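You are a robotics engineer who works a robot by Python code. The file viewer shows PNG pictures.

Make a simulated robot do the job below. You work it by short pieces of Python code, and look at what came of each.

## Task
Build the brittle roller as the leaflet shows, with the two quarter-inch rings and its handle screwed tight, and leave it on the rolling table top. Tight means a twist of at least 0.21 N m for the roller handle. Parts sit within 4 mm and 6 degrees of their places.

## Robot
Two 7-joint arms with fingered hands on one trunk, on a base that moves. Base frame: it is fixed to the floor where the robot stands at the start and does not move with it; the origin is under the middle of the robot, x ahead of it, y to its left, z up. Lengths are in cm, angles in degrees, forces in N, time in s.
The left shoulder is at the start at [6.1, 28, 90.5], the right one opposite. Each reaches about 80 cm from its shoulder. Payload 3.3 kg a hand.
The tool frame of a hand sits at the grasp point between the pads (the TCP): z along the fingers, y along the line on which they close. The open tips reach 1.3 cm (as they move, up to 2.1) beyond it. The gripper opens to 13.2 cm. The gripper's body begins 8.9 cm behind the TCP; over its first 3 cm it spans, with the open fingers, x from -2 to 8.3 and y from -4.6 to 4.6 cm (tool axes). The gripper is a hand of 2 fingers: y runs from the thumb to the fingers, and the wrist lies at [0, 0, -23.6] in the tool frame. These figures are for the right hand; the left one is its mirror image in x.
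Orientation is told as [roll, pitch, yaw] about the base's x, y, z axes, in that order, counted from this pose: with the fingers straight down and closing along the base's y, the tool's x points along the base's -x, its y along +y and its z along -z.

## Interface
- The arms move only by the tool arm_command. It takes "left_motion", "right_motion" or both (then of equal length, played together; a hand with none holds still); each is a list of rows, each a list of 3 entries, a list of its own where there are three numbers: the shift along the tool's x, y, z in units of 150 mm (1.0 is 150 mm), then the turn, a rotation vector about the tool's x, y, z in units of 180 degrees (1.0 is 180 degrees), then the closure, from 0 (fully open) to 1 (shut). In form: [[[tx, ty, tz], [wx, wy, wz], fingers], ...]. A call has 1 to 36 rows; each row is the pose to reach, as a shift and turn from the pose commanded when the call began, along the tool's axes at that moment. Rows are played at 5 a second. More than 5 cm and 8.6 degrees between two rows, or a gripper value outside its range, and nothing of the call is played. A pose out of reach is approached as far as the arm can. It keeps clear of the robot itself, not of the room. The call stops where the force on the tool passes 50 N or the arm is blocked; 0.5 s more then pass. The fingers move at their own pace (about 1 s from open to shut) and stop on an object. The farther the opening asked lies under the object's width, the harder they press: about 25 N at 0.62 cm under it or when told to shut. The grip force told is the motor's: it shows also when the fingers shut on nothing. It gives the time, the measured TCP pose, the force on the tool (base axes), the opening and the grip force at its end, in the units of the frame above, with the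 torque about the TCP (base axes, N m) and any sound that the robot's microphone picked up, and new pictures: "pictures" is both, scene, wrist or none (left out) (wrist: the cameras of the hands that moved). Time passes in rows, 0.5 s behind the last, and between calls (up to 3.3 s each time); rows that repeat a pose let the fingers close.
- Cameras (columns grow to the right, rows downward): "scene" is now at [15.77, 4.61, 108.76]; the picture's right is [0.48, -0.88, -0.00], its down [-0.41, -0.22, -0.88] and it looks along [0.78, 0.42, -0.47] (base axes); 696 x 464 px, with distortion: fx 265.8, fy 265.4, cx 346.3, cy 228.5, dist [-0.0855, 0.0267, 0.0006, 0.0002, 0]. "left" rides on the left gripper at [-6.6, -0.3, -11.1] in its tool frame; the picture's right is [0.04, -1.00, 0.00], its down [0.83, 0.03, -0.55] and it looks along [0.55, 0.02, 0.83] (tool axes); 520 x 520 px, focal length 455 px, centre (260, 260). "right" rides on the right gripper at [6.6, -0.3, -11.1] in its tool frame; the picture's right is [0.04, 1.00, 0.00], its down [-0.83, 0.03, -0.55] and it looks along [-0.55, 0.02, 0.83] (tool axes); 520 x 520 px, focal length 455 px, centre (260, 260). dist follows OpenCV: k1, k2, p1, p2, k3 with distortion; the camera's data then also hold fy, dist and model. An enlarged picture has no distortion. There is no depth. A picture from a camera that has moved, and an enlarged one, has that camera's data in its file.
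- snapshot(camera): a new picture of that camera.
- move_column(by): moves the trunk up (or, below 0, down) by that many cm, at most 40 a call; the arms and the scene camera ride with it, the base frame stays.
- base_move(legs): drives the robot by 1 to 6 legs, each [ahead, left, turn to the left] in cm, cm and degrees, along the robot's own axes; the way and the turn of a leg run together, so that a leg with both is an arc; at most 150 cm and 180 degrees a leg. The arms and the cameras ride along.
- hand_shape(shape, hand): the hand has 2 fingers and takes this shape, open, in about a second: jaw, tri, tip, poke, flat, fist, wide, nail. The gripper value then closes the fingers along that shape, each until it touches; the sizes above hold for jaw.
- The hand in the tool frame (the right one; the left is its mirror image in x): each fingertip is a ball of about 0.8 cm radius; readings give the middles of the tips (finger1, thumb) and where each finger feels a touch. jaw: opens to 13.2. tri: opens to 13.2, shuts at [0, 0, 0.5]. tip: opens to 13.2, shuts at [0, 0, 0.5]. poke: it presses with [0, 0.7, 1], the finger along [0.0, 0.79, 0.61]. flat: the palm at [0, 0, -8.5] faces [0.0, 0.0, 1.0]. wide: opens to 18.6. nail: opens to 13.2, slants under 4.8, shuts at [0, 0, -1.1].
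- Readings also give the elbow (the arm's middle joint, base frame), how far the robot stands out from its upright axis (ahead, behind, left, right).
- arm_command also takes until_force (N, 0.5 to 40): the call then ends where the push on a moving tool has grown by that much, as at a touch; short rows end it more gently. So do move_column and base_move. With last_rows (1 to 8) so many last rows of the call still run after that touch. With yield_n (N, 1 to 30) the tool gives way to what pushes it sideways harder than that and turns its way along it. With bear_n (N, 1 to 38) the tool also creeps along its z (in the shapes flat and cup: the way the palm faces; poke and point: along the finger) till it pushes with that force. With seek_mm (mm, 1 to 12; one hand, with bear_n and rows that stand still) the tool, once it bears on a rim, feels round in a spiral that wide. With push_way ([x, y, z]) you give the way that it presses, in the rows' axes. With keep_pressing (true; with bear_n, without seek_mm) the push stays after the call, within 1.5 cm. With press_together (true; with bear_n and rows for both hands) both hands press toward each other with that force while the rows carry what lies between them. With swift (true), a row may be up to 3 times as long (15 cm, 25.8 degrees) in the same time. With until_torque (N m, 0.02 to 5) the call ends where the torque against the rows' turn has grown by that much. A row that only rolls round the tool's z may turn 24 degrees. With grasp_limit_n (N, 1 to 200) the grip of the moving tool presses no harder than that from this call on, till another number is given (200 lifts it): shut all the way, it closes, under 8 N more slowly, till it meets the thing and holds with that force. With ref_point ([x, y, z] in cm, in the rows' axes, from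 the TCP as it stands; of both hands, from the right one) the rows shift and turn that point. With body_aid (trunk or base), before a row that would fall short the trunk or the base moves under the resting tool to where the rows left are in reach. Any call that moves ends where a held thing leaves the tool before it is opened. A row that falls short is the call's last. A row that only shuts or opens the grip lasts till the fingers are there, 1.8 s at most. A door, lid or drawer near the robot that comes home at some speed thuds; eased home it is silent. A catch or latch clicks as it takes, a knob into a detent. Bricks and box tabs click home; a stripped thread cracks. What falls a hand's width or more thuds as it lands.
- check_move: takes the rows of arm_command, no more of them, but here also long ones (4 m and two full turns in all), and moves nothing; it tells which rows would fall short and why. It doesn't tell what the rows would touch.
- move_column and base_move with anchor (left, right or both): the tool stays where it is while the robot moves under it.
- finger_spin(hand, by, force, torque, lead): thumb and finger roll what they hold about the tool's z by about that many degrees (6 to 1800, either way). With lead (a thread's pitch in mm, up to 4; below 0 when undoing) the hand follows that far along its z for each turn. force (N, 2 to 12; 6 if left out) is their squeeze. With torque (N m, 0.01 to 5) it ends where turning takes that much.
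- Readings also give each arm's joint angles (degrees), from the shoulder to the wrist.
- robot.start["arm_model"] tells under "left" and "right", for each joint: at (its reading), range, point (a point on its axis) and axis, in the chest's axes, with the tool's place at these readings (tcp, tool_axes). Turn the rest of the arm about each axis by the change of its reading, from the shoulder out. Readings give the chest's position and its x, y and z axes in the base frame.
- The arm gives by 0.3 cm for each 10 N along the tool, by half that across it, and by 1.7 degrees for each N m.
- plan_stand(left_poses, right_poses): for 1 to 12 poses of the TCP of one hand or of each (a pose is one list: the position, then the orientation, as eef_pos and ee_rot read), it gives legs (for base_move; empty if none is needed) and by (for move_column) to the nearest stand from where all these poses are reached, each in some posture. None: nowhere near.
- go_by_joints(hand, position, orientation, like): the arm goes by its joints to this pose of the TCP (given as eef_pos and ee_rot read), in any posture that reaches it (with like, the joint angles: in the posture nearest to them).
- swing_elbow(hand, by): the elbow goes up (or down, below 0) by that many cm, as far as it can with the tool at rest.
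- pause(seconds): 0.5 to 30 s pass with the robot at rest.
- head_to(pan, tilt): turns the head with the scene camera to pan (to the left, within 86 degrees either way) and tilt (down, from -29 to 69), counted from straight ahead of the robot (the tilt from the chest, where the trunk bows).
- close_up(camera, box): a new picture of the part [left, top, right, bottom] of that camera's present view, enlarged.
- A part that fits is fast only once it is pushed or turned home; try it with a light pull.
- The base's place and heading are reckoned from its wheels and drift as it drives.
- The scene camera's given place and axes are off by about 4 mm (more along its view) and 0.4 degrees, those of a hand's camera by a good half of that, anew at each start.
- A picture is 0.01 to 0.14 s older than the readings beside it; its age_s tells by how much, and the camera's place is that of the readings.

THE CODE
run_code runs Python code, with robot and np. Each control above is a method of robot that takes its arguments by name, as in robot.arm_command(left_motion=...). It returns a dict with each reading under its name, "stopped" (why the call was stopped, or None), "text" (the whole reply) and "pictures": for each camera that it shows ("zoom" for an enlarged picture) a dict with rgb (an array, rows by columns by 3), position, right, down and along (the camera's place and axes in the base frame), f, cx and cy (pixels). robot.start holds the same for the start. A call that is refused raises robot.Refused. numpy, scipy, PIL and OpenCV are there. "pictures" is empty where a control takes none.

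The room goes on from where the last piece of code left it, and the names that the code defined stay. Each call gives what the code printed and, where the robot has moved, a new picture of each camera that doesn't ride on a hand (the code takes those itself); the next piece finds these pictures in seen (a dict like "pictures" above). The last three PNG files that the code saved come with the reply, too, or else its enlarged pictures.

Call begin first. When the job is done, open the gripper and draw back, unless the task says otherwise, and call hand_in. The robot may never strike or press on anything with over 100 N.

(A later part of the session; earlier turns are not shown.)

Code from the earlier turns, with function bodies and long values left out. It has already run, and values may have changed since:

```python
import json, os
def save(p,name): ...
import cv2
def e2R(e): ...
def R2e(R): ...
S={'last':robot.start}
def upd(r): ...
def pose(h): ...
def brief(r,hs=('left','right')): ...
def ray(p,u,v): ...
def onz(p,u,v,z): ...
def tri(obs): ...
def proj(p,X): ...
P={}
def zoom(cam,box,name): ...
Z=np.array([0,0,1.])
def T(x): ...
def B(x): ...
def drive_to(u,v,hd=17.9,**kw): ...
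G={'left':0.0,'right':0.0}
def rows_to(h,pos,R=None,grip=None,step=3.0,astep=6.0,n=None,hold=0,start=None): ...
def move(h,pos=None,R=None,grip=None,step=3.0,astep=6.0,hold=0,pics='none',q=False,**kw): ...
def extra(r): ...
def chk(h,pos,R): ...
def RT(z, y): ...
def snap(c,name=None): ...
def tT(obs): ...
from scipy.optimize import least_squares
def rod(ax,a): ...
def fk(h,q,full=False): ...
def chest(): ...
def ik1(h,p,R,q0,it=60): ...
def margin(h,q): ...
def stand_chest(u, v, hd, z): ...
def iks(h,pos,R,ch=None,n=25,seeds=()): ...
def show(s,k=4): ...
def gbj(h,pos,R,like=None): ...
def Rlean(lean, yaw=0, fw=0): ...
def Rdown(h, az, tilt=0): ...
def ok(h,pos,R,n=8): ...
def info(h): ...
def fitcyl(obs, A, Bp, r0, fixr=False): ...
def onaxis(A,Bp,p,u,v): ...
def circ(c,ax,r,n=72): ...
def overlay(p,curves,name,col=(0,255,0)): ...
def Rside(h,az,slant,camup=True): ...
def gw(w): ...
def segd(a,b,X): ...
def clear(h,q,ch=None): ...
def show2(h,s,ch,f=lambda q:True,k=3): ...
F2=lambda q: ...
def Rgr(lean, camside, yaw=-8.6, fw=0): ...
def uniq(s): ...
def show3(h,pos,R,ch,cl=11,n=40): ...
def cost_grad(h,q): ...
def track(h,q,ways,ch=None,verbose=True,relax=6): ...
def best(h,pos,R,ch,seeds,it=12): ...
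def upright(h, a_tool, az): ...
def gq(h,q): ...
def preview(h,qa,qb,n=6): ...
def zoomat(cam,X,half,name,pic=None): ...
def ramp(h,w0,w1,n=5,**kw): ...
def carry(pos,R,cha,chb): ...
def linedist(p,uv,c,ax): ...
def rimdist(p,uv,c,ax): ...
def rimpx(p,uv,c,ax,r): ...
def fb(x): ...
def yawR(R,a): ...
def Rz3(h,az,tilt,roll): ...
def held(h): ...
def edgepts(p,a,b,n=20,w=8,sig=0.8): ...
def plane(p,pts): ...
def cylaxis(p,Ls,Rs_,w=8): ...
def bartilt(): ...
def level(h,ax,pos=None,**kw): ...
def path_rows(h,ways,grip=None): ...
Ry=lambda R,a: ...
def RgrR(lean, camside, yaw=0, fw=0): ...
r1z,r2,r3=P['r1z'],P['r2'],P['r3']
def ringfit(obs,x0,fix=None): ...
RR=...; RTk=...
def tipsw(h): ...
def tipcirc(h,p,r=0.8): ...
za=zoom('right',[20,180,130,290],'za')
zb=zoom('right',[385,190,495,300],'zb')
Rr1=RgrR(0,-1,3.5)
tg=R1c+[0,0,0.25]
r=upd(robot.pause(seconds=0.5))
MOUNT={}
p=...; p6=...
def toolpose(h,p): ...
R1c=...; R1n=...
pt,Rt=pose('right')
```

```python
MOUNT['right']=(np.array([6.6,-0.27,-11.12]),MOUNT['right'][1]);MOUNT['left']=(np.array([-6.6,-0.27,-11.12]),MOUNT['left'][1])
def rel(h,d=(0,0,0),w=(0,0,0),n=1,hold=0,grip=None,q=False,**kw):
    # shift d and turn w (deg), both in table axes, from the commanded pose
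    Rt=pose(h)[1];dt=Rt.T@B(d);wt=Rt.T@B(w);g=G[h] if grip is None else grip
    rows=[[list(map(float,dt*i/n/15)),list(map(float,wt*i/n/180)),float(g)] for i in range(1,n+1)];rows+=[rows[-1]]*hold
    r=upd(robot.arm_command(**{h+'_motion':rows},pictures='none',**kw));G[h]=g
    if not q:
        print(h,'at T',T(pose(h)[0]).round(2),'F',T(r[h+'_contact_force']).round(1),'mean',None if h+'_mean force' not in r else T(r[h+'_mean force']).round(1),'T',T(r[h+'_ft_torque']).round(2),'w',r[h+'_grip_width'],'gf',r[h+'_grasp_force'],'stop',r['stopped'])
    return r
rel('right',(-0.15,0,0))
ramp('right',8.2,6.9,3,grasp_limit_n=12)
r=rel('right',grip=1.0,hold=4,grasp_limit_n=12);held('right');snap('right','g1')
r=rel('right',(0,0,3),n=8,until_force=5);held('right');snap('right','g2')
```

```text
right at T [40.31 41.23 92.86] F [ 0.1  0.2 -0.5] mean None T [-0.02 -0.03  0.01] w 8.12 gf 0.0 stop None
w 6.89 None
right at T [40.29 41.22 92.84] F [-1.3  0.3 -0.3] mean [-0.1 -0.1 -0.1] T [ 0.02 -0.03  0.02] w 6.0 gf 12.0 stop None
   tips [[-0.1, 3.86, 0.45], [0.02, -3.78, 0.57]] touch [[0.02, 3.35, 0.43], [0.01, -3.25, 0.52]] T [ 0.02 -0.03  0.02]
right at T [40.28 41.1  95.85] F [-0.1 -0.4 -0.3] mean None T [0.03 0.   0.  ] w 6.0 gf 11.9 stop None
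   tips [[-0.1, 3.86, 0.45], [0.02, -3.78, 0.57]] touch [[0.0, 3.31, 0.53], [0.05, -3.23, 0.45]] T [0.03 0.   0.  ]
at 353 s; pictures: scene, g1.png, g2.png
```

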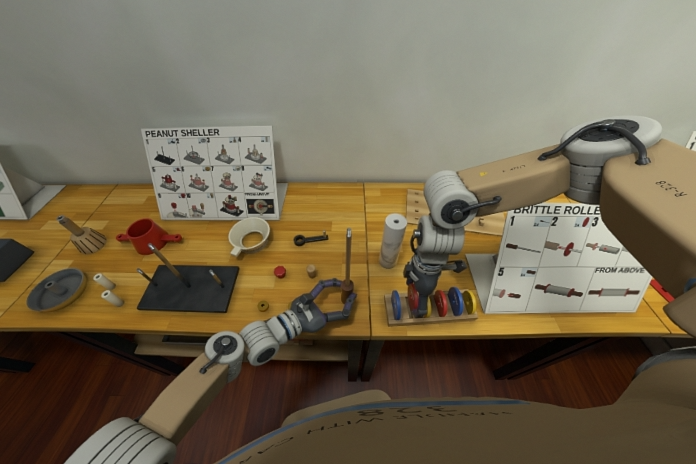

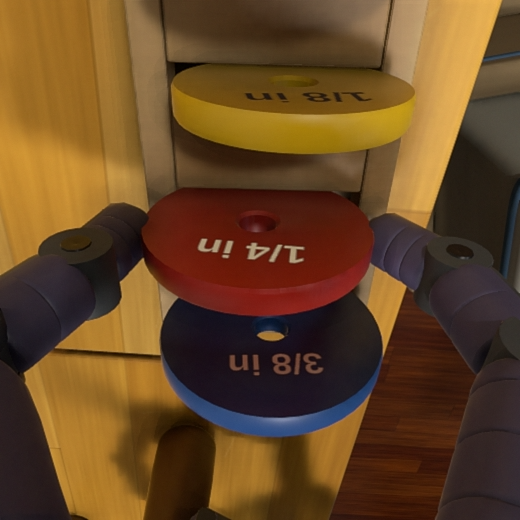

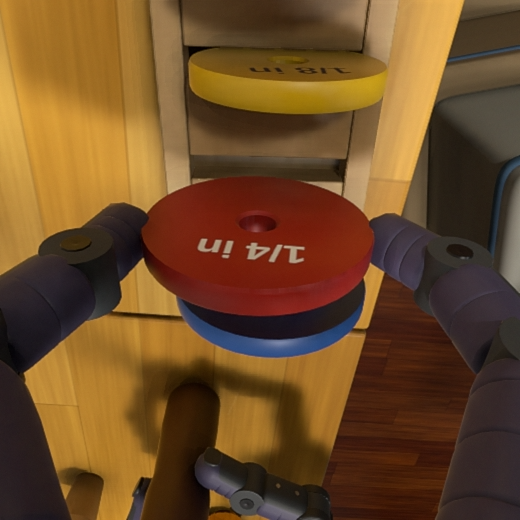

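```python
Rh1=Rside('right',92,0,False)
rel('right',(0,0,5),n=4)
pos=B([42.5,46,122])
track('right',S['last']['right_joint angles'],[(pos,Rh1)])
if ok('right',pos,Rh1): move('right',pos,Rh1,step=2,astep=5);info('right');held('right');snap('right','t0')
```

```text
right at T [ 40.36  41.18 100.79] F [-0.2  0.7 -0.8] mean None T [ 0.02  0.05 -0.03] w 6.0 gf 11.7 stop None
   [ 42.  46. 122.] m21 err0.0 cl 13.0 [ 52.  76. -86. 110.   9.  44. -27.] elbow [ 27.   5. 134.]
right at T [ 42.43  46.14 122.02] err [-0.07  0.14  0.02] aerr 0.4 F [ 0.2  0.2 -0.6] w 6.0 gf 12.0 stop None
   > right joints allow a turn about the tool's z of: [200.0, -150.0]
   q [62.2, 76.5, -98.5, 110.8, 13.6, 43.6, -25.3] elbow [ 27.7   4.9 135. ] chest z 140.01
   tips [[-0.1, 3.86, 0.45], [-0.05, -3.78, 0.41]] touch [[-0.01, 3.35, 0.49], [-0.09, -3.17, 0.52]] T [-0.02  0.01  0.  ]
at 358 s; pictures: scene, t0.png
```

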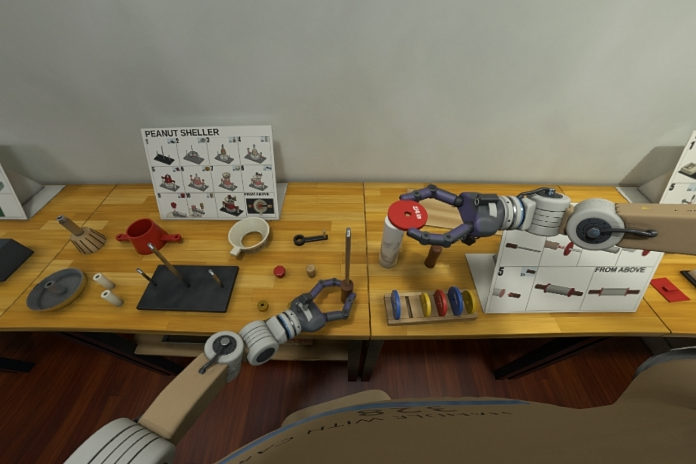

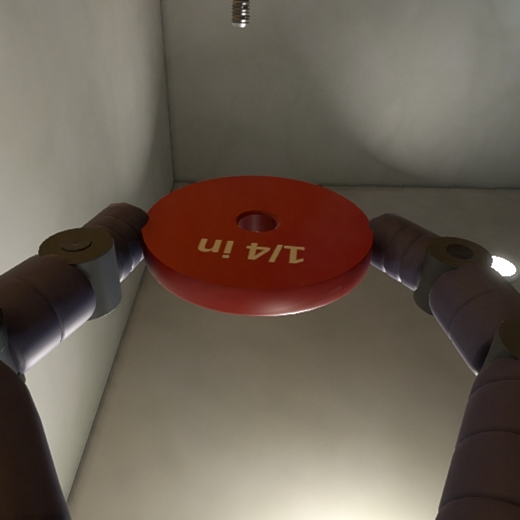

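```python
tip0=B([42.9,57.3,117.6])
for i,pos in enumerate(([39,56.5,121],[47,56.5,121],[43,53,119.5])):
    move('right',B(pos),Rh1,step=2,hold=2,q=True)
    zoomat('right',tip0-[0,0,0.8],70,'t%d'%(i+1))
```

```text
at 362 s; pictures: scene, t1.png, t2.png, t3.png
```

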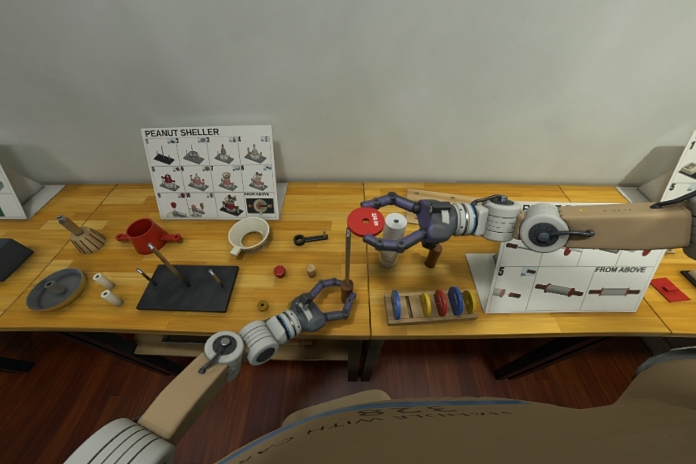

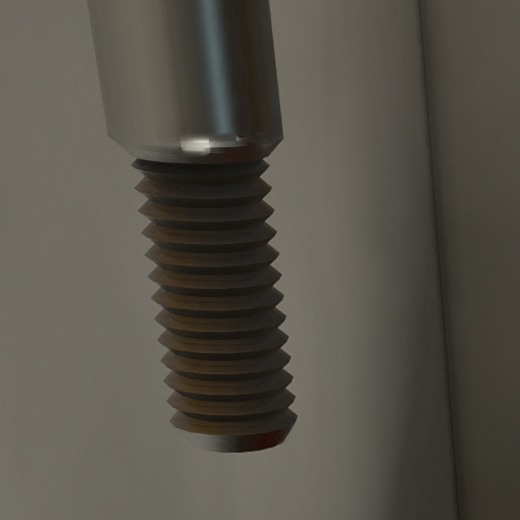

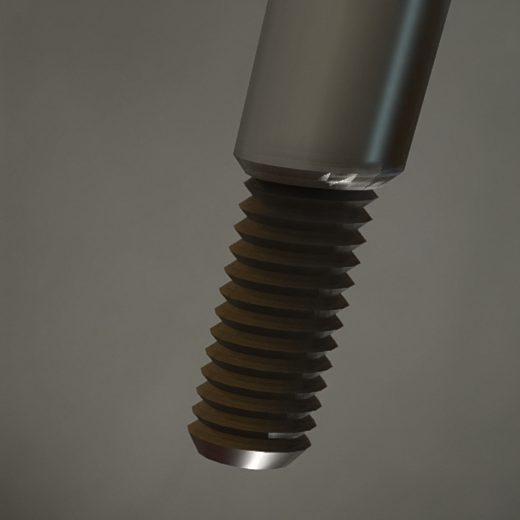

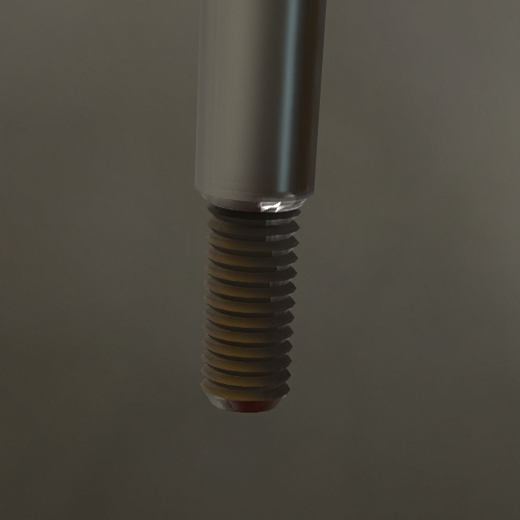

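```python
t1,t2,t3=P['t1'],P['t2'],P['t3']
shd,e=tri([(t1,196,137.5),(t2,319.5,162.5),(t3,254.5,190.5)]);print(T(shd),e)
tip,e=tri([(t1,233.5,420.5),(t2,249.5,436),(t3,245.5,387.5)]);print(T(tip),e,np.linalg.norm(tip-shd))
for p,a_,b_ in ((t1,(109,137),(283,138)),(t2,(234,154),(405,171)),(t3,(195,188),(314,193))):
    d1,d2=ray(p,*a_)[1],ray(p,*b_)[1];print('rod dia',2*np.sin(np.arccos(d1@d2)/2)*np.linalg.norm(shd-p['position']))
def redmask(im):
    im=im.astype(float);return (im[...,0]>1.9*im[...,1])&(im[...,0]>1.9*im[...,2])&(im[...,0]>25)
pz=zoom('right',[125,105,395,375],'rz')
def ringinhand(p,h,c0,n0,r=3.3,t=0.8):
    pt,Rt=toolpose(h,p);m=redmask(p['rgb']).astype(np.uint8);m=cv2.morphologyEx(m,cv2.MORPH_CLOSE,np.ones((5,5)))
    cs,_=cv2.findContours(m,cv2.RETR_EXTERNAL,cv2.CHAIN_APPROX_NONE);cn=max(cs,key=len)[::6,0].astype(float)
    def un(x):
        n=np.array([1,x[3],x[4]]);return pt+Rt@x[:3],Rt@n/np.linalg.norm(n)
    def f(x):
        c,n=un(x);q=np.vstack([proj(p,circ(c+s_*n*t/2,n,r,91)) for s_ in (-1,1)]).astype(np.float32);hl=cv2.convexHull(q)
        return [cv2.pointPolygonTest(hl,(float(u),float(v)),True)-0.5 for u,v in cn]
    s=least_squares(f,[*c0,*n0],loss='cauchy',f_scale=1.0,diff_step=None,x_scale=[1,1,1,.2,.2],jac=lambda x:np.stack([(np.array(f(x+d))-np.array(f(x-d)))/4e-3 for d in np.eye(5)*2e-3],1))
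    print('ring in tool',s.x.round(3),'med res',np.median(np.abs(s.fun)).round(2));c,n=un(s.x);return s.x,c,n
xr,c,n=ringinhand(pz,'right',[0,0,0.3],[0,0])
overlay(pz,[circ(c+s_*n*0.4,n,3.3) for s_ in (-1,1)]+[circ(c+n*0.4,n,0.62)],'o1')
```

```text
[ 42.99745774  56.50667633 116.01209484] [0.0694650339591585, 0.05887082851880056, 0.019251010861168125]
[ 43.01513276  56.49654789 117.69035709] [0.05957667942971309, 0.06484154613530643, 0.013830761264286657] 1.6783858837091143
rod dia 0.9956875821557533
rod dia 1.0050722066271702
rod dia 0.9895805140450243
ring in tool [-0.146 -0.063  0.565 -0.008  0.   ] med res 0.53
at 362 s; pictures: rz.png, o1.png
```

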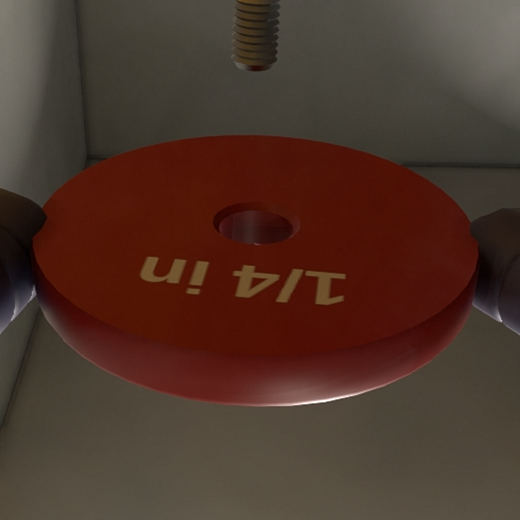

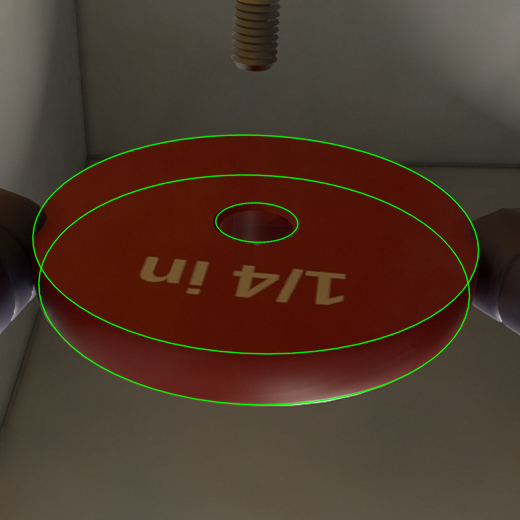

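```python
cr=np.array([-0.08,-0.06,0.46]);tip=tip+[0,0,0.12]
move('right',tip+[0,0,1.2]-Rh1@cr,Rh1,step=1,hold=2)
p=zoomat('right',tip+[0,0,0.3],60,'t4');pt,Rt=toolpose('right',p);c=pt+Rt@cr;print('ring-tip',T(c-tip))
overlay(p,[circ(c-Z*0.4,Z,0.64),circ(c-Z*0.8,Z,0.28),circ(c-Z*1.2,Z,0.28),circ(tip,Z,0.28)],'o1');os.remove('t4.png')
zoomat('scene',tip-[0,0,2],39,'z1')
```

```text
right at T [ 42.73  56.   118.98] err [-0.24 -0.04  0.05] aerr 0.3 F [-0.8  0.9 -0.3] w 5.99 gf 12.0 stop None
   > right joints allow a turn about the tool's z of: [210.0, -150.0]
ring-tip [-0.05274179  0.02248384  1.3038543 ]
at 363 s; pictures: scene, o1.png, z1.png
```

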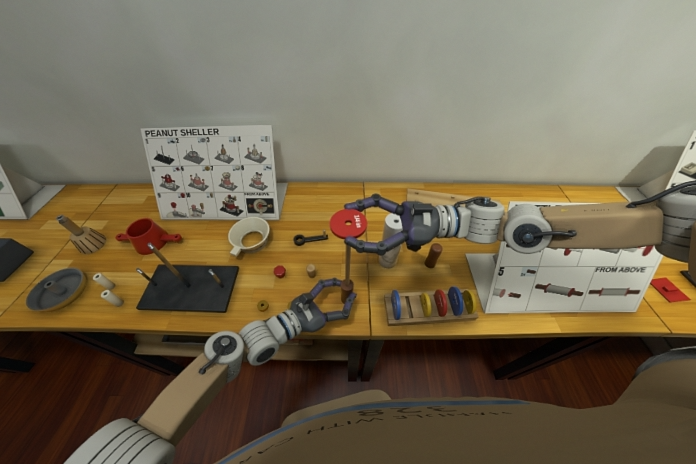

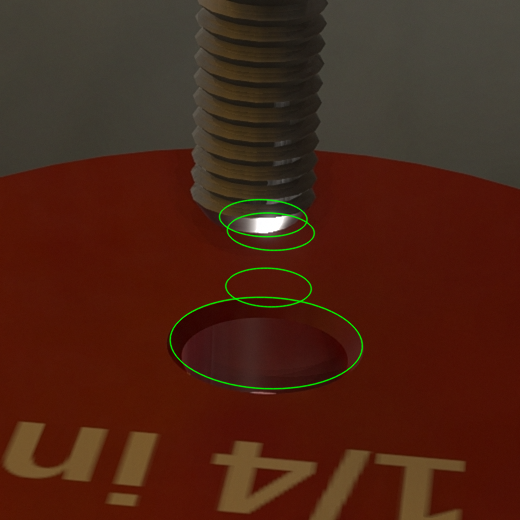

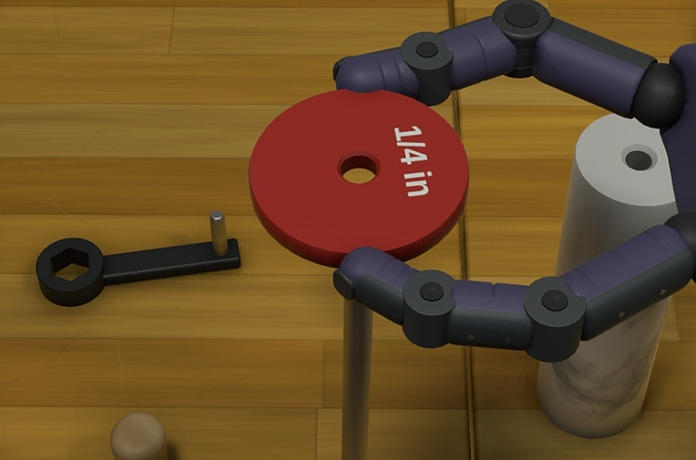

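```python
rel('right',(0.08,0.03,0),q=True)
r=rel('right',(0,0,-2.2),n=11,until_force=3)
snap('right','g1')
if r['stopped'] is None:
    r=rel('right',(0,0.03,-2.5),n=10,until_force=3);snap('right','g2')
brief(r,['left'])
```

```text
right at T [ 42.88  56.28 116.8 ] F [ 0.5 -0.5  0.3] mean None T [-0.   -0.01 -0.04] w 5.99 gf 11.6 stop None
right at T [ 42.89  56.11 114.44] F [-0.1 -0.3  0.3] mean None T [-0.   -0.01 -0.01] w 5.99 gf 11.7 stop None
t 368.6 stopped None
  left [22.95, 67.47, 93.77] [1.4, -78.1, -33.6] F [0.1, 0.7, -0.2] T [0.03, -0.01, 0.0] w 3.02 gf 25.1
at 369 s; pictures: scene, g1.png, g2.png
```

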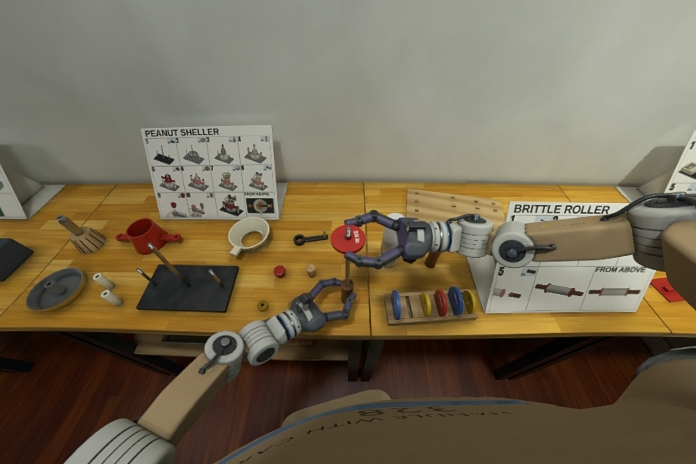

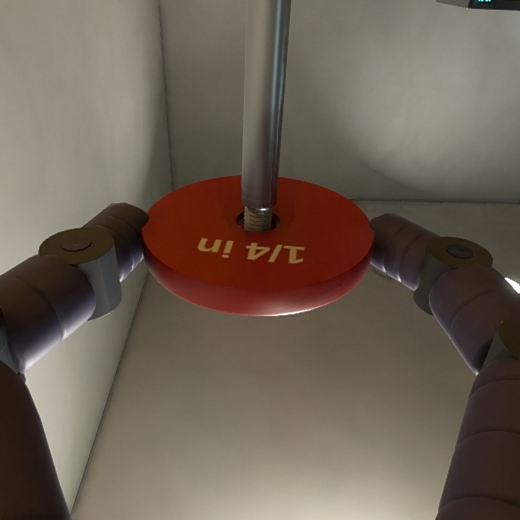

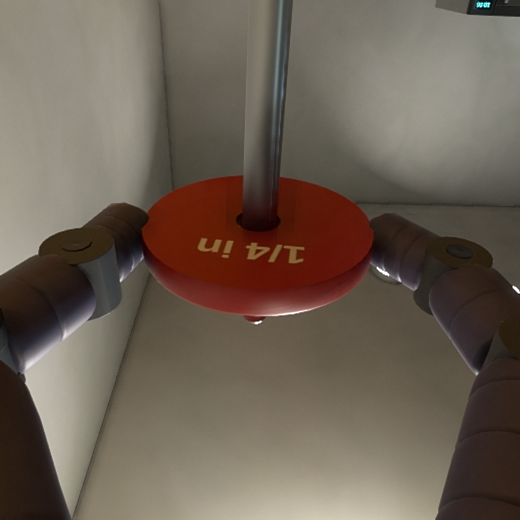

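```python
r=rel('left',(0.1,-0.2,8),n=16,until_force=4);print(T(r['right_contact_force']).round(1));info('left')
if r['stopped'] is None:
    r=rel('left',(0.1,-0.1,7),n=14,until_force=4);print(T(r['right_contact_force']).round(1));info('left')
snap('left');snap('right');zoomat('scene',pose('right')[0],45,'z1')
```

```text
left at T [ 42.66  57.16 101.79] F [ 0.7  0.3 -1.5] mean None T [0.02 0.02 0.03] w 3.03 gf 25.0 stop None
[ 0.1 -0.1 -1. ]
   q [10.9, 2.6, -32.5, 78.5, -35.2, -4.2, 94.1] elbow [  3.8  85.2 111.8] chest z 140.04
left at T [ 42.68  57.11 108.7 ] F [-0.1 -0.3 -1.7] mean None T [-0.02  0.03 -0.03] w 3.02 gf 24.8 stop None
[ 0.1 -0.7 -0.3]
   q [11.1, 3.1, -30.4, 94.3, -39.2, -16.6, 104.0] elbow [  3.8  85.3 111.8] chest z 140.04
at 376 s; pictures: scene, left.png, right.png, z1.png
```

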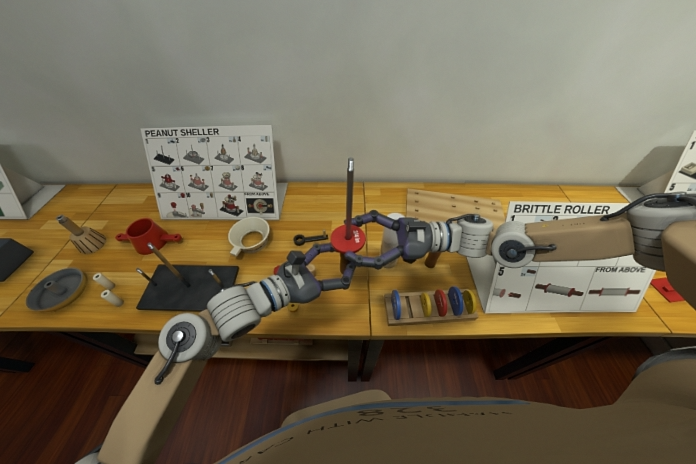

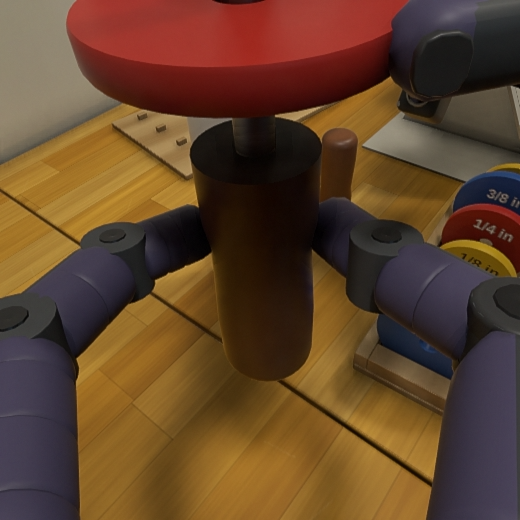

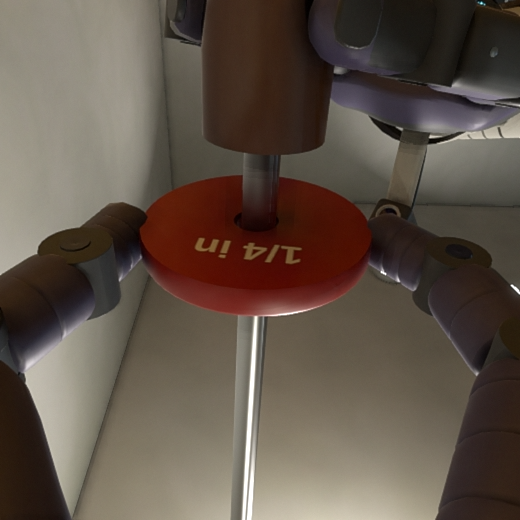

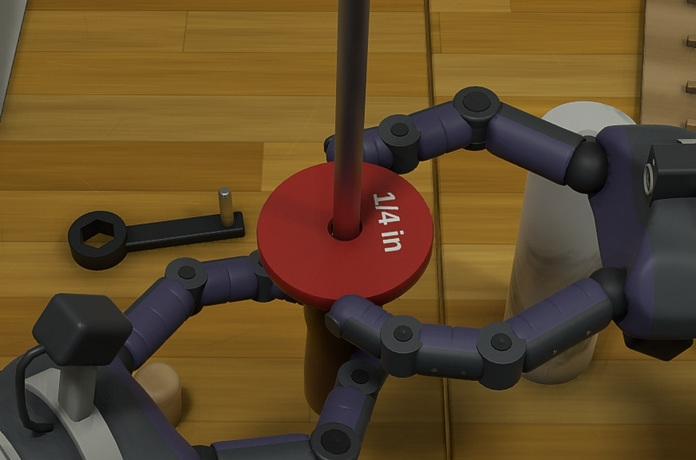

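```python
r=rel('left',(0,0,3.2),n=13,until_force=2.5);print(T(r['right_contact_force']).round(1));held('left')
snap('right','g1');snap('left','g2')
```

```text
left at T [ 42.67  57.1  111.41] F [-0.3 -0.1 -4.2] mean None T [ 0.04  0.02 -0.02] w 3.02 gf 25.1 stop stopped in row 13 (left hand): the force on the tool changed by as much as was asked; the commanded pose now lies on the row's line, as far along as the tool got
[-0.8  0.7  1.2]
   tips [[0.0, 1.89, 0.39], [0.02, -2.17, 0.42]] touch [[0.0, 1.55, 0.38], [-0.01, -1.76, 0.33]] T [ 0.04  0.02 -0.02]
at 379 s; pictures: scene, g1.png, g2.png
```

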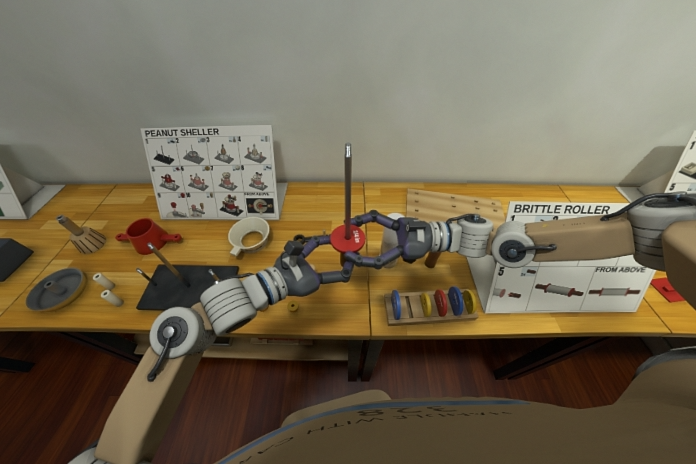

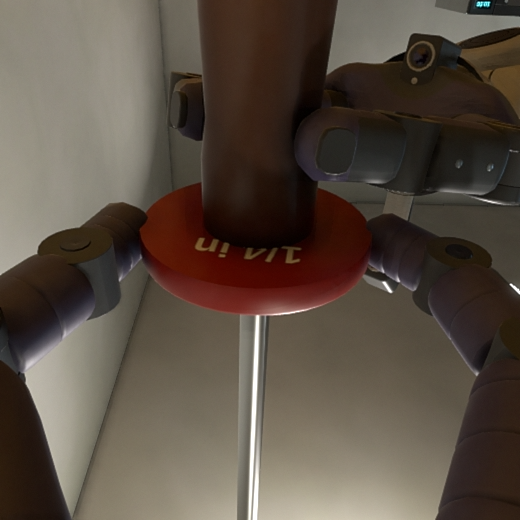

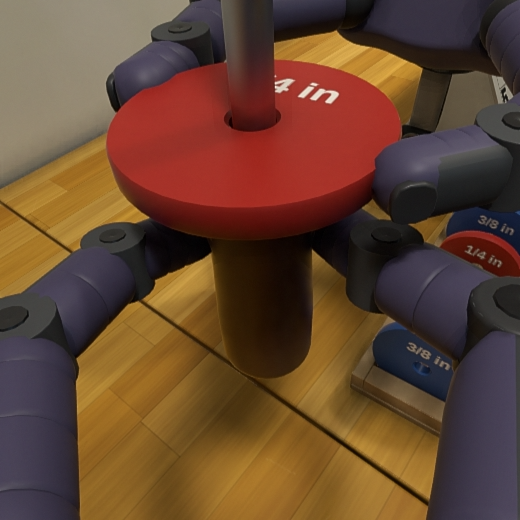

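```python
rel('left',(0,0,-0.08),q=True)
ramp('right',6.0,8.4,6)
rel('right',(0,-8,1),n=6)
r=rel('left',(-0.1,0.2,-15.5),n=10)
r=rel('left',(0,0,-2.6),n=11,until_force=4);held('left')
r=upd(robot.pause(seconds=0.5));print(r.get('left_mean force'),T(pose('left')[0]))
snap('left');snap('right');zoomat('scene',pose('left')[0]+[0,0,14],50,'z1')
```

```text
w 8.29 None
right at T [ 42.85  48.14 115.45] F [ 0.5  0.6 -0.4] mean None T [0.01 0.01 0.01] w 8.3 gf 0.1 stop None
left at T [42.47 57.25 95.88] F [ 0.4  0.3 -2.1] mean None T [-0.01 -0.01  0.  ] w 3.02 gf 24.7 stop None
left at T [42.59 57.23 93.8 ] F [-0.4  0.3 -0.3] mean None T [ 0.01 -0.   -0.02] w 3.02 gf 25.5 stop stopped in row 11 (left hand): the force on the tool changed by as much as was asked; the commanded pose now lies on the row's line, as far along as the tool got
   tips [[0.0, 1.89, 0.39], [0.02, -2.17, 0.42]] touch [[0.04, 1.5, 0.42], [0.04, -1.7, 0.36]] T [ 0.01 -0.   -0.02]
[-0.12, 0.03, 0.01] [42.57555684 57.24510425 93.8       ]
at 389 s; pictures: scene, left.png, right.png, z1.png
```

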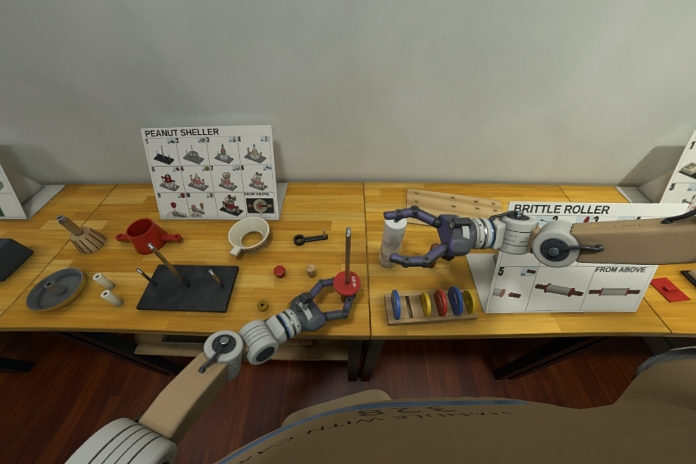

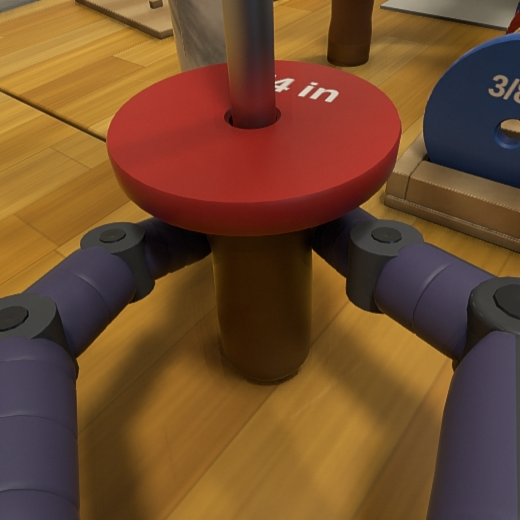

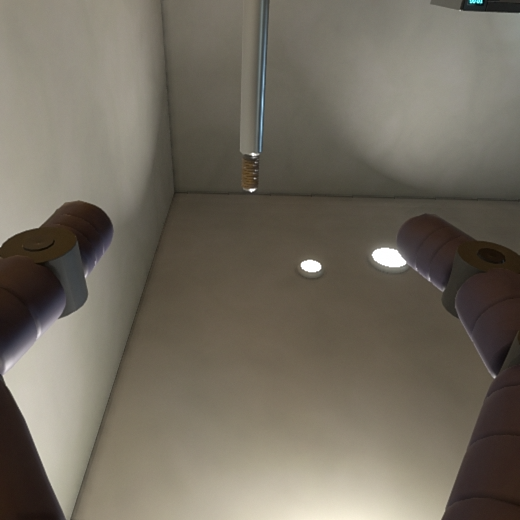

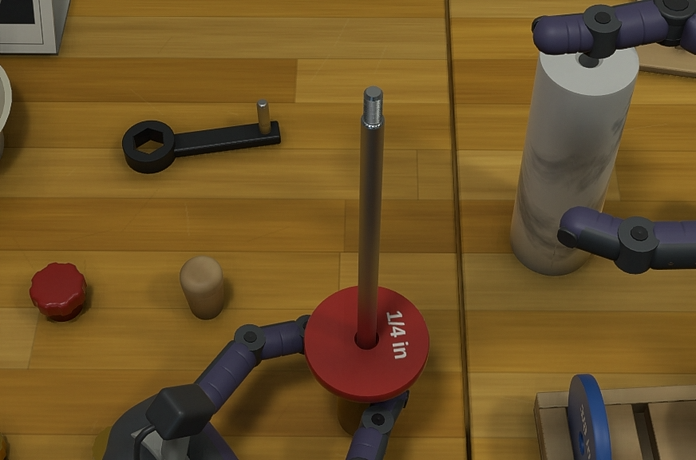

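```python
def midplane(p,Ls,Rs_,w=5):
    n1,k1=plane(p,np.vstack([edgepts(p,a,b,w=w) for a,b in Ls]));n2,k2=plane(p,np.vstack([edgepts(p,a,b,w=w) for a,b in Rs_]))
    if n1@n2<0:n2=-n2
    n=n1+n2;print('inl',k1,k2);return n/np.linalg.norm(n)
na=midplane(P['right'],[((243,4),(240,145))],[((269,4),(262,145))])
nb=midplane(P['z1'],[((362,140),(357,330))],[((383,140),(377,330))])
ax=np.cross(na,nb);ax/=np.linalg.norm(ax);ax*=np.sign(ax[2]);print(T(ax),np.degrees(np.arccos(ax[2])))
```

```text
inl 20 13
inl 20 20
[ 0.0076265  -0.01278195  0.99988922] 0.8528379134598069
at 389 s; pictures: none, as the robot has not moved
```

```python
rel('left',(-0.04,0.07,0),(-0.6,-0.35,0),n=2)
Rd=Rdown('right',90,0)
ways=[(B([48,42,119]),Rdown('right',90,45)),(B([54.7,42,115]),Rd),(B([54.7,44,103]),Rd),(B([54.7,44,118]),Rd),(B([48,48,130]),Rd),(B([43,56.8,135]),Rd),(B([43,56.8,112]),Rd)]
track('right',S['last']['right_joint angles'],ways)
for pos,R in ways[:2]:
    if not ok('right',pos,R): break
    move('right',pos,R,step=2.5,astep=5);info('right')
snap('right','b0')
```

```text
left at T [42.47 57.24 93.87] F [ 0.1  0.2 -1.7] mean None T [-0.01  0.03  0.01] w 3.03 gf 25.4 stop None
   [ 48.  42. 119.] m31 err0.0 cl 10.8 [ 91.  69. -88. 108. -53.  25. -26.] elbow [ 32.   7. 140.]
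   [ 55.  42. 115.] m17 err0.0 cl 19.2 [ 115.   21. -129.   77.  -67.   29.  -20.] elbow [ 39.  28. 150.]
   [ 55.  44. 103.] m18 err0.0 cl 21.4 [  96.   17. -124.   67.  -62.   17.  -22.] elbow [ 41.  30. 141.]
   [ 55.  44. 118.] m16 err0.0 cl 23.0 [ 119.   16. -130.   74.  -68.   35.  -19.] elbow [ 39.  30. 152.]
   [ 48.  48. 130.] m16 err0.0 cl 24.4 [ 139.   10. -131.   84.  -67.   51.   -8.] elbow [ 32.  32. 161.]
   [ 43.  57. 135.] m16 err0.0 cl 34.2 [ 146.   -7. -131.   73.  -63.   66.    1.] elbow [ 27.  39. 163.]
   [ 43.  57. 112.] m19 err0.0 cl 36.8 [ 113.    1. -122.   89.  -60.   24.   14.] elbow [ 38.  38. 150.]
right at T [ 48.07  42.06 119.14] err [0.07 0.06 0.14] aerr 0.3 F [ 0.5  0.2 -0.3] w 8.3 gf 0.0 stop None
   > right joints allow a turn about the tool's z of: [200.0, -150.0]
   q [98.9, 70.2, -98.1, 109.5, -48.9, 25.9, -24.0] elbow [ 31.    7.3 141.4] chest z 139.99
right at T [ 54.79  42.02 114.79] err [ 0.09  0.02 -0.21] aerr 0.4 F [-0.6  0.7 -0.2] w 8.3 gf 0.0 stop None
   > right joints allow a turn about the tool's z of: [200.0, -160.0]
   q [112.9, 22.8, -122.4, 76.9, -72.4, 25.3, -22.3] elbow [ 39.4  27.9 149.6] chest z 140.09
at 395 s; pictures: scene, b0.png
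```

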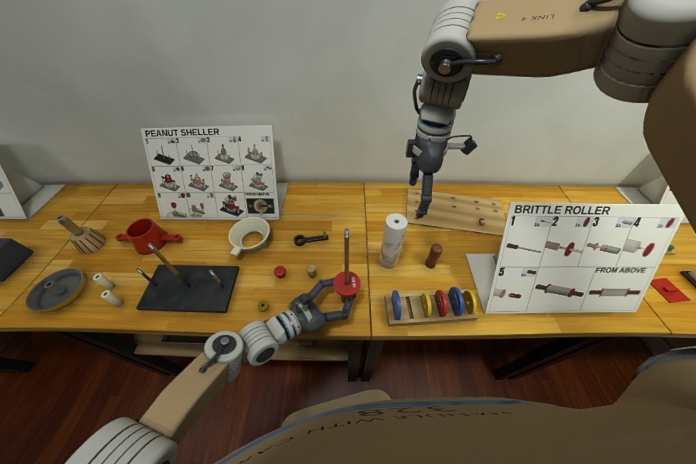

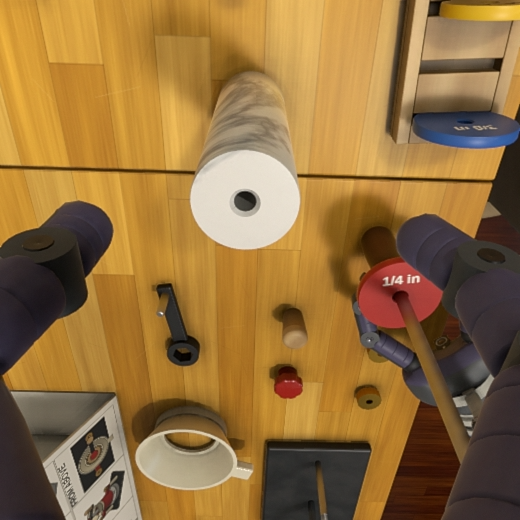

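```python
b0=P['b0'];c0=onz(b0,245,202,106);print(T(c0))
move('right',c0+[0,0,3],Rd,step=1.5,hold=2,grip=gw(7.8));snap('right','b1')
```

```text
[ 55.35801062  45.3543243  106.        ]
right at T [ 55.3   45.29 109.3 ] err [-0.06 -0.07  0.3 ] aerr 0.5 F [0.  0.7 0. ] w 7.77 gf 0.0 stop None
   > right joints allow a turn about the tool's z of: [200.0, -160.0]
at 397 s; pictures: scene, b1.png
```

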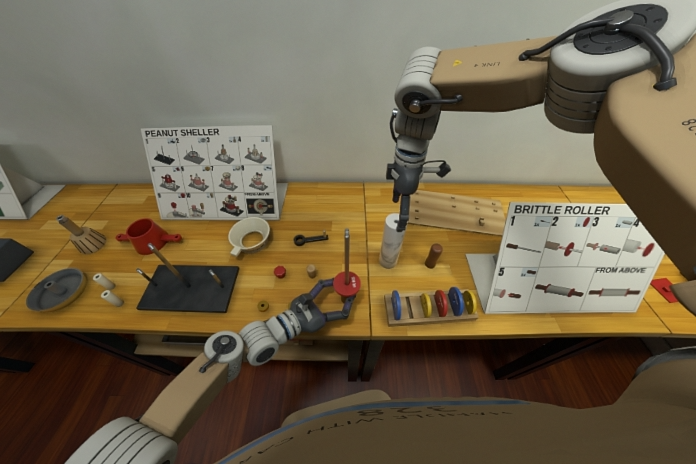

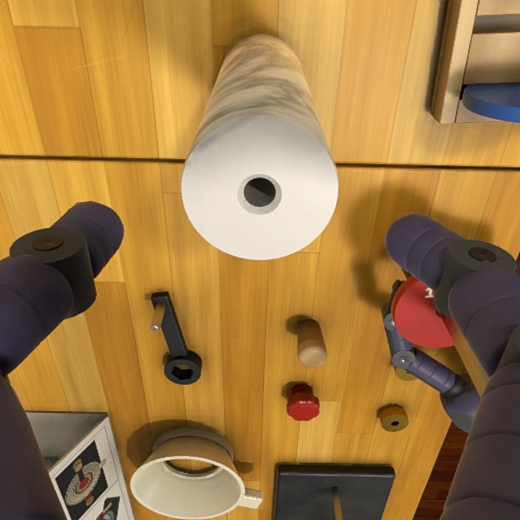

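```python
b1=P['b1'];c1=onz(b1,259.5,194,106);print(T(c1),np.linalg.norm(onz(b1,181.5,186,106)-onz(b1,339,192,106)))
cB=(c0+2*c1)/3
move('right',cB+[0,0,-2.5],Rd,step=0.8,until_force=3,hold=0)
p=snap('right','b2');pt,Rt=toolpose('right',p);print(Rt.T@(cB-pt));overlay(p,[circ(cB,Z,2.65),circ(cB,Z,0.75),circ(cB-Z*18,Z,2.65)],'o1')
```

```text
[ 55.4195406   45.38378321 106.        ] 5.389761516965873
right at T [ 55.43  45.46 103.27] err [ 0.03  0.09 -0.23] aerr 0.4 F [-0.1  0.3 -0.2] w 7.78 gf 0.1 stop None
   > right joints allow a turn about the tool's z of: [210.0, -160.0]
[-0.10400931  0.05469946 -2.6117737 ]
at 400 s; pictures: scene, b2.png, o1.png
```

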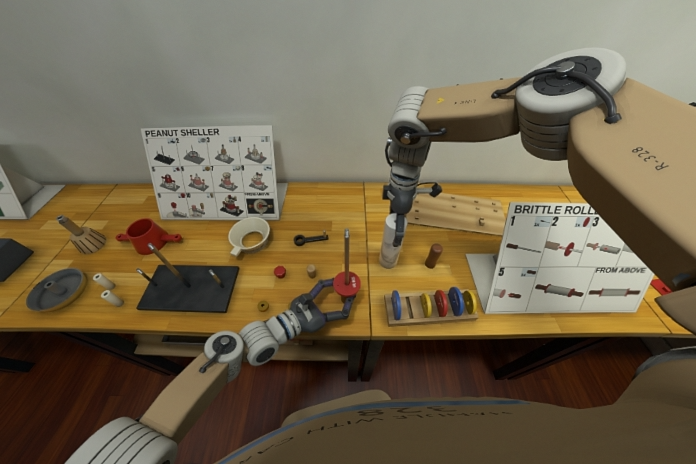

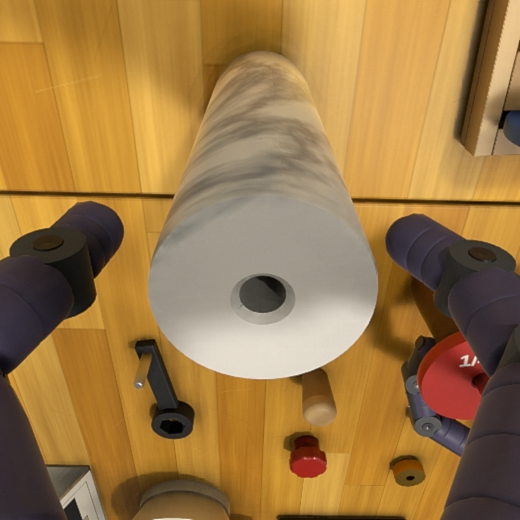

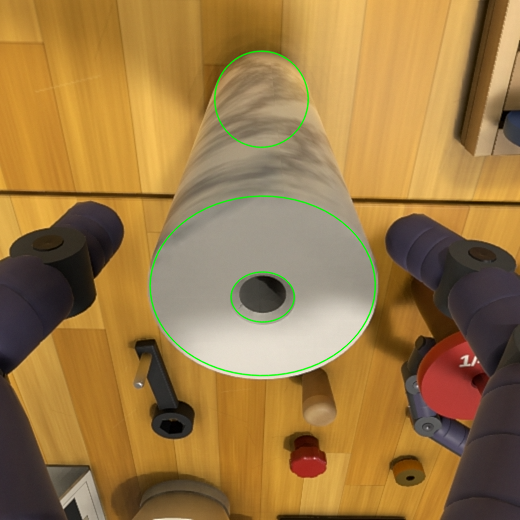

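```python
rel('right',(-0.17,0.1,0),q=True)
ramp('right',7.7,5.7,4,grasp_limit_n=200)
r=rel('right',grip=1.0,hold=4);held('right');snap('right','g1')
r=rel('right',(0,0,1.2),n=4,hold=3);held('right');snap('right','g2')
r=upd(robot.pause(seconds=5));print(T(r['right_mean force']).round(1));held('right');snap('right','g3')
```

```text
w 5.74 None
right at T [ 55.27  45.59 103.23] F [0.4 0.2 0.1] mean [0.1 0.5 0.1] T [0.02 0.03 0.02] w 4.77 gf 24.9 stop None
   tips [[0.05, 3.2, 0.47], [-0.09, -3.17, 0.35]] touch [[-0.01, 2.73, 0.46], [0.04, -2.56, 0.38]] T [0.02 0.03 0.02]
right at T [ 55.22  45.41 104.52] F [ -0.5   0.5 -10. ] mean [ -0.2   0.  -10.2] T [-0.01 -0.03  0.  ] w 4.75 gf 25.1 stop None
   tips [[0.05, 3.2, 0.47], [-0.09, -3.17, 0.35]] touch [[0.0, 2.71, 0.51], [-0.01, -2.63, 0.44]] T [-0.01 -0.03  0.  ]
[ -0.1  -0.  -10.4]
   tips [[0.05, 3.2, 0.47], [-0.09, -3.17, 0.35]] touch [[-0.03, 2.67, 0.52], [-0.03, -2.61, 0.43]] T [-0.01 -0.02 -0.01]
at 410 s; pictures: scene, g1.png, g2.png, g3.png
```

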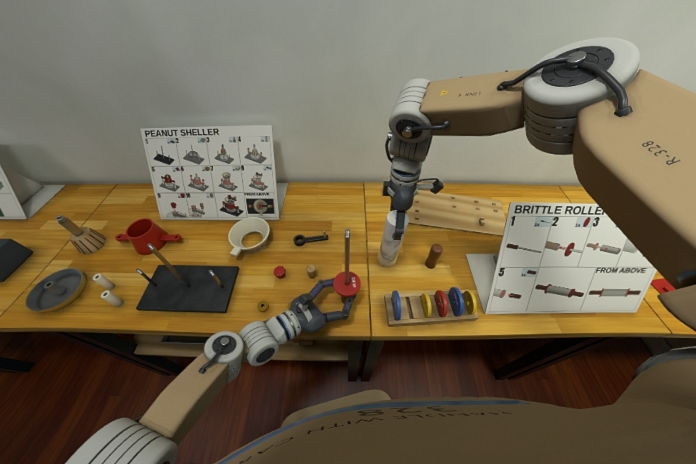

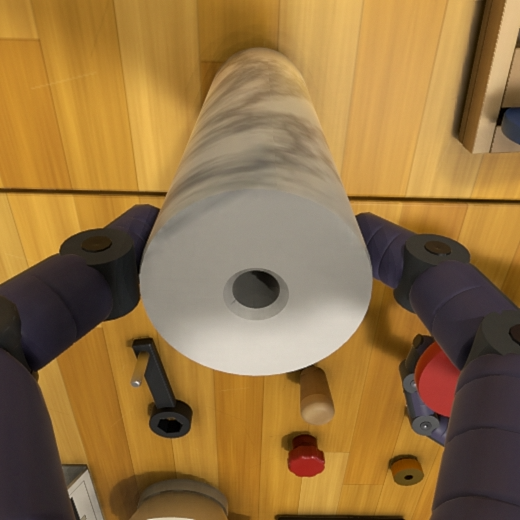

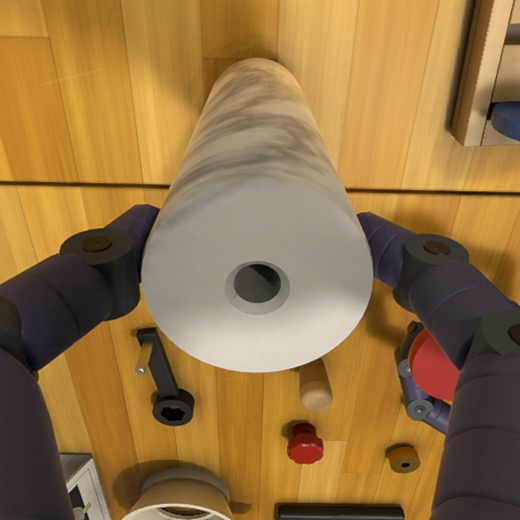

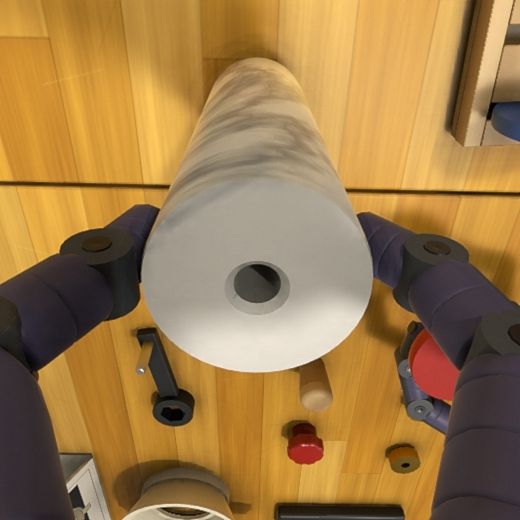

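```python
def barpose(p,h='right',w=14):
    # axis direction from the outline, axis point from the known radius
    e1=edgepts(p,(214,85),(156,210),w=w);e2=edgepts(p,(304,85),(360,220),w=w)
    n1,k1=plane(p,e1);n2,k2=plane(p,e2);ax=np.cross(n1,n2);ax/=np.linalg.norm(ax);ax*=np.sign(ax[2]);print('axis',T(ax).round(3),'tilt',np.degrees(np.arccos(ax[2])).round(2),k1,k2);return ax
barpose(P['b2']);barpose(P['g1']);ax=barpose(P['g3'])
r=rel('right',(0,0,-1.0),n=3,q=True)
r=rel('right',(0,0,-1.0),n=6,until_force=8)
r=rel('right',(0,0.5,-0.12),n=4,hold=2);barpose(snap('right'))
```

```text
axis [-0.001 -0.001  1.   ] tilt 0.09 17 13
axis [-0.001 -0.001  1.   ] tilt 0.06 13 13
axis [-0.007 -0.04   0.999] tilt 2.34 15 13
right at T [ 55.29  45.41 103.5 ] F [ 0.3  0.9 -9.2] mean None T [-0.   -0.04 -0.01] w 4.75 gf 25.0 stop stopped in row 5 (right hand): the force on the tool changed by as much as was asked; the commanded pose now lies on the row's line, as far along as the tool got
right at T [ 55.31  45.92 103.27] F [-0.2 -0.  -6.5] mean [-0.1 -0.9 -7.1] T [-0.02  0.04  0.04] w 4.75 gf 24.7 stop None
axis [-0.007  0.005  1.   ] tilt 0.51 14 11
at 414 s; pictures: scene, right.png
```

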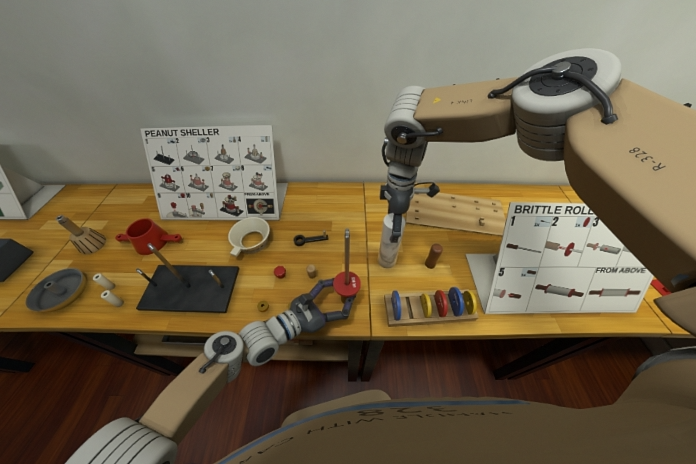

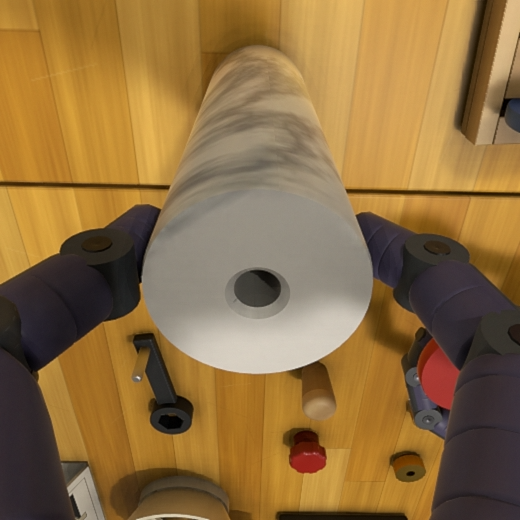

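```python
rel('right',(0,0,-0.05),q=True)
ramp('right',4.7,6.8,6)
barpose(snap('right','g0'))
rel('right',(0,-0.25,0),hold=1)
ramp('right',6.8,5.6,3)
r=rel('right',grip=1.0,hold=4);held('right');barpose(snap('right','g1'))
r=rel('right',(0,0,1.2),n=4,hold=8);held('right');barpose(snap('right','g2'));
```

```text
w 6.7 None
axis [-0.001  0.001  1.   ] tilt 0.04 16 12
right at T [ 55.22  45.76 103.23] F [ 0.2 -0.3 -0.3] mean None T [0.02 0.04 0.01] w 6.74 gf 0.1 stop None
w 5.64 None
right at T [ 55.26  45.66 103.18] F [ 0.6  0.1 -0.3] mean [0.4 0.1 0.1] T [0.02 0.03 0.06] w 4.69 gf 24.7 stop None
   tips [[0.03, 3.12, 0.53], [0.09, -3.21, 0.36]] touch [[-0.01, 2.54, 0.4], [0.02, -2.64, 0.39]] T [0.02 0.03 0.06]
axis [ 0.    -0.001  1.   ] tilt 0.07 17 14
right at T [ 55.36  45.64 104.47] F [  1.   -1.1 -10. ] mean [  0.1  -0.  -10.4] T [ 0.02  0.   -0.01] w 4.69 gf 24.9 stop None
   tips [[0.03, 3.12, 0.53], [0.09, -3.21, 0.36]] touch [[0.02, 2.63, 0.51], [0.0, -2.67, 0.37]] T [ 0.02  0.   -0.01]
axis [-0.004 -0.007  1.   ] tilt 0.47 15 14
at 423 s; pictures: scene, g0.png, g1.png, g2.png
```

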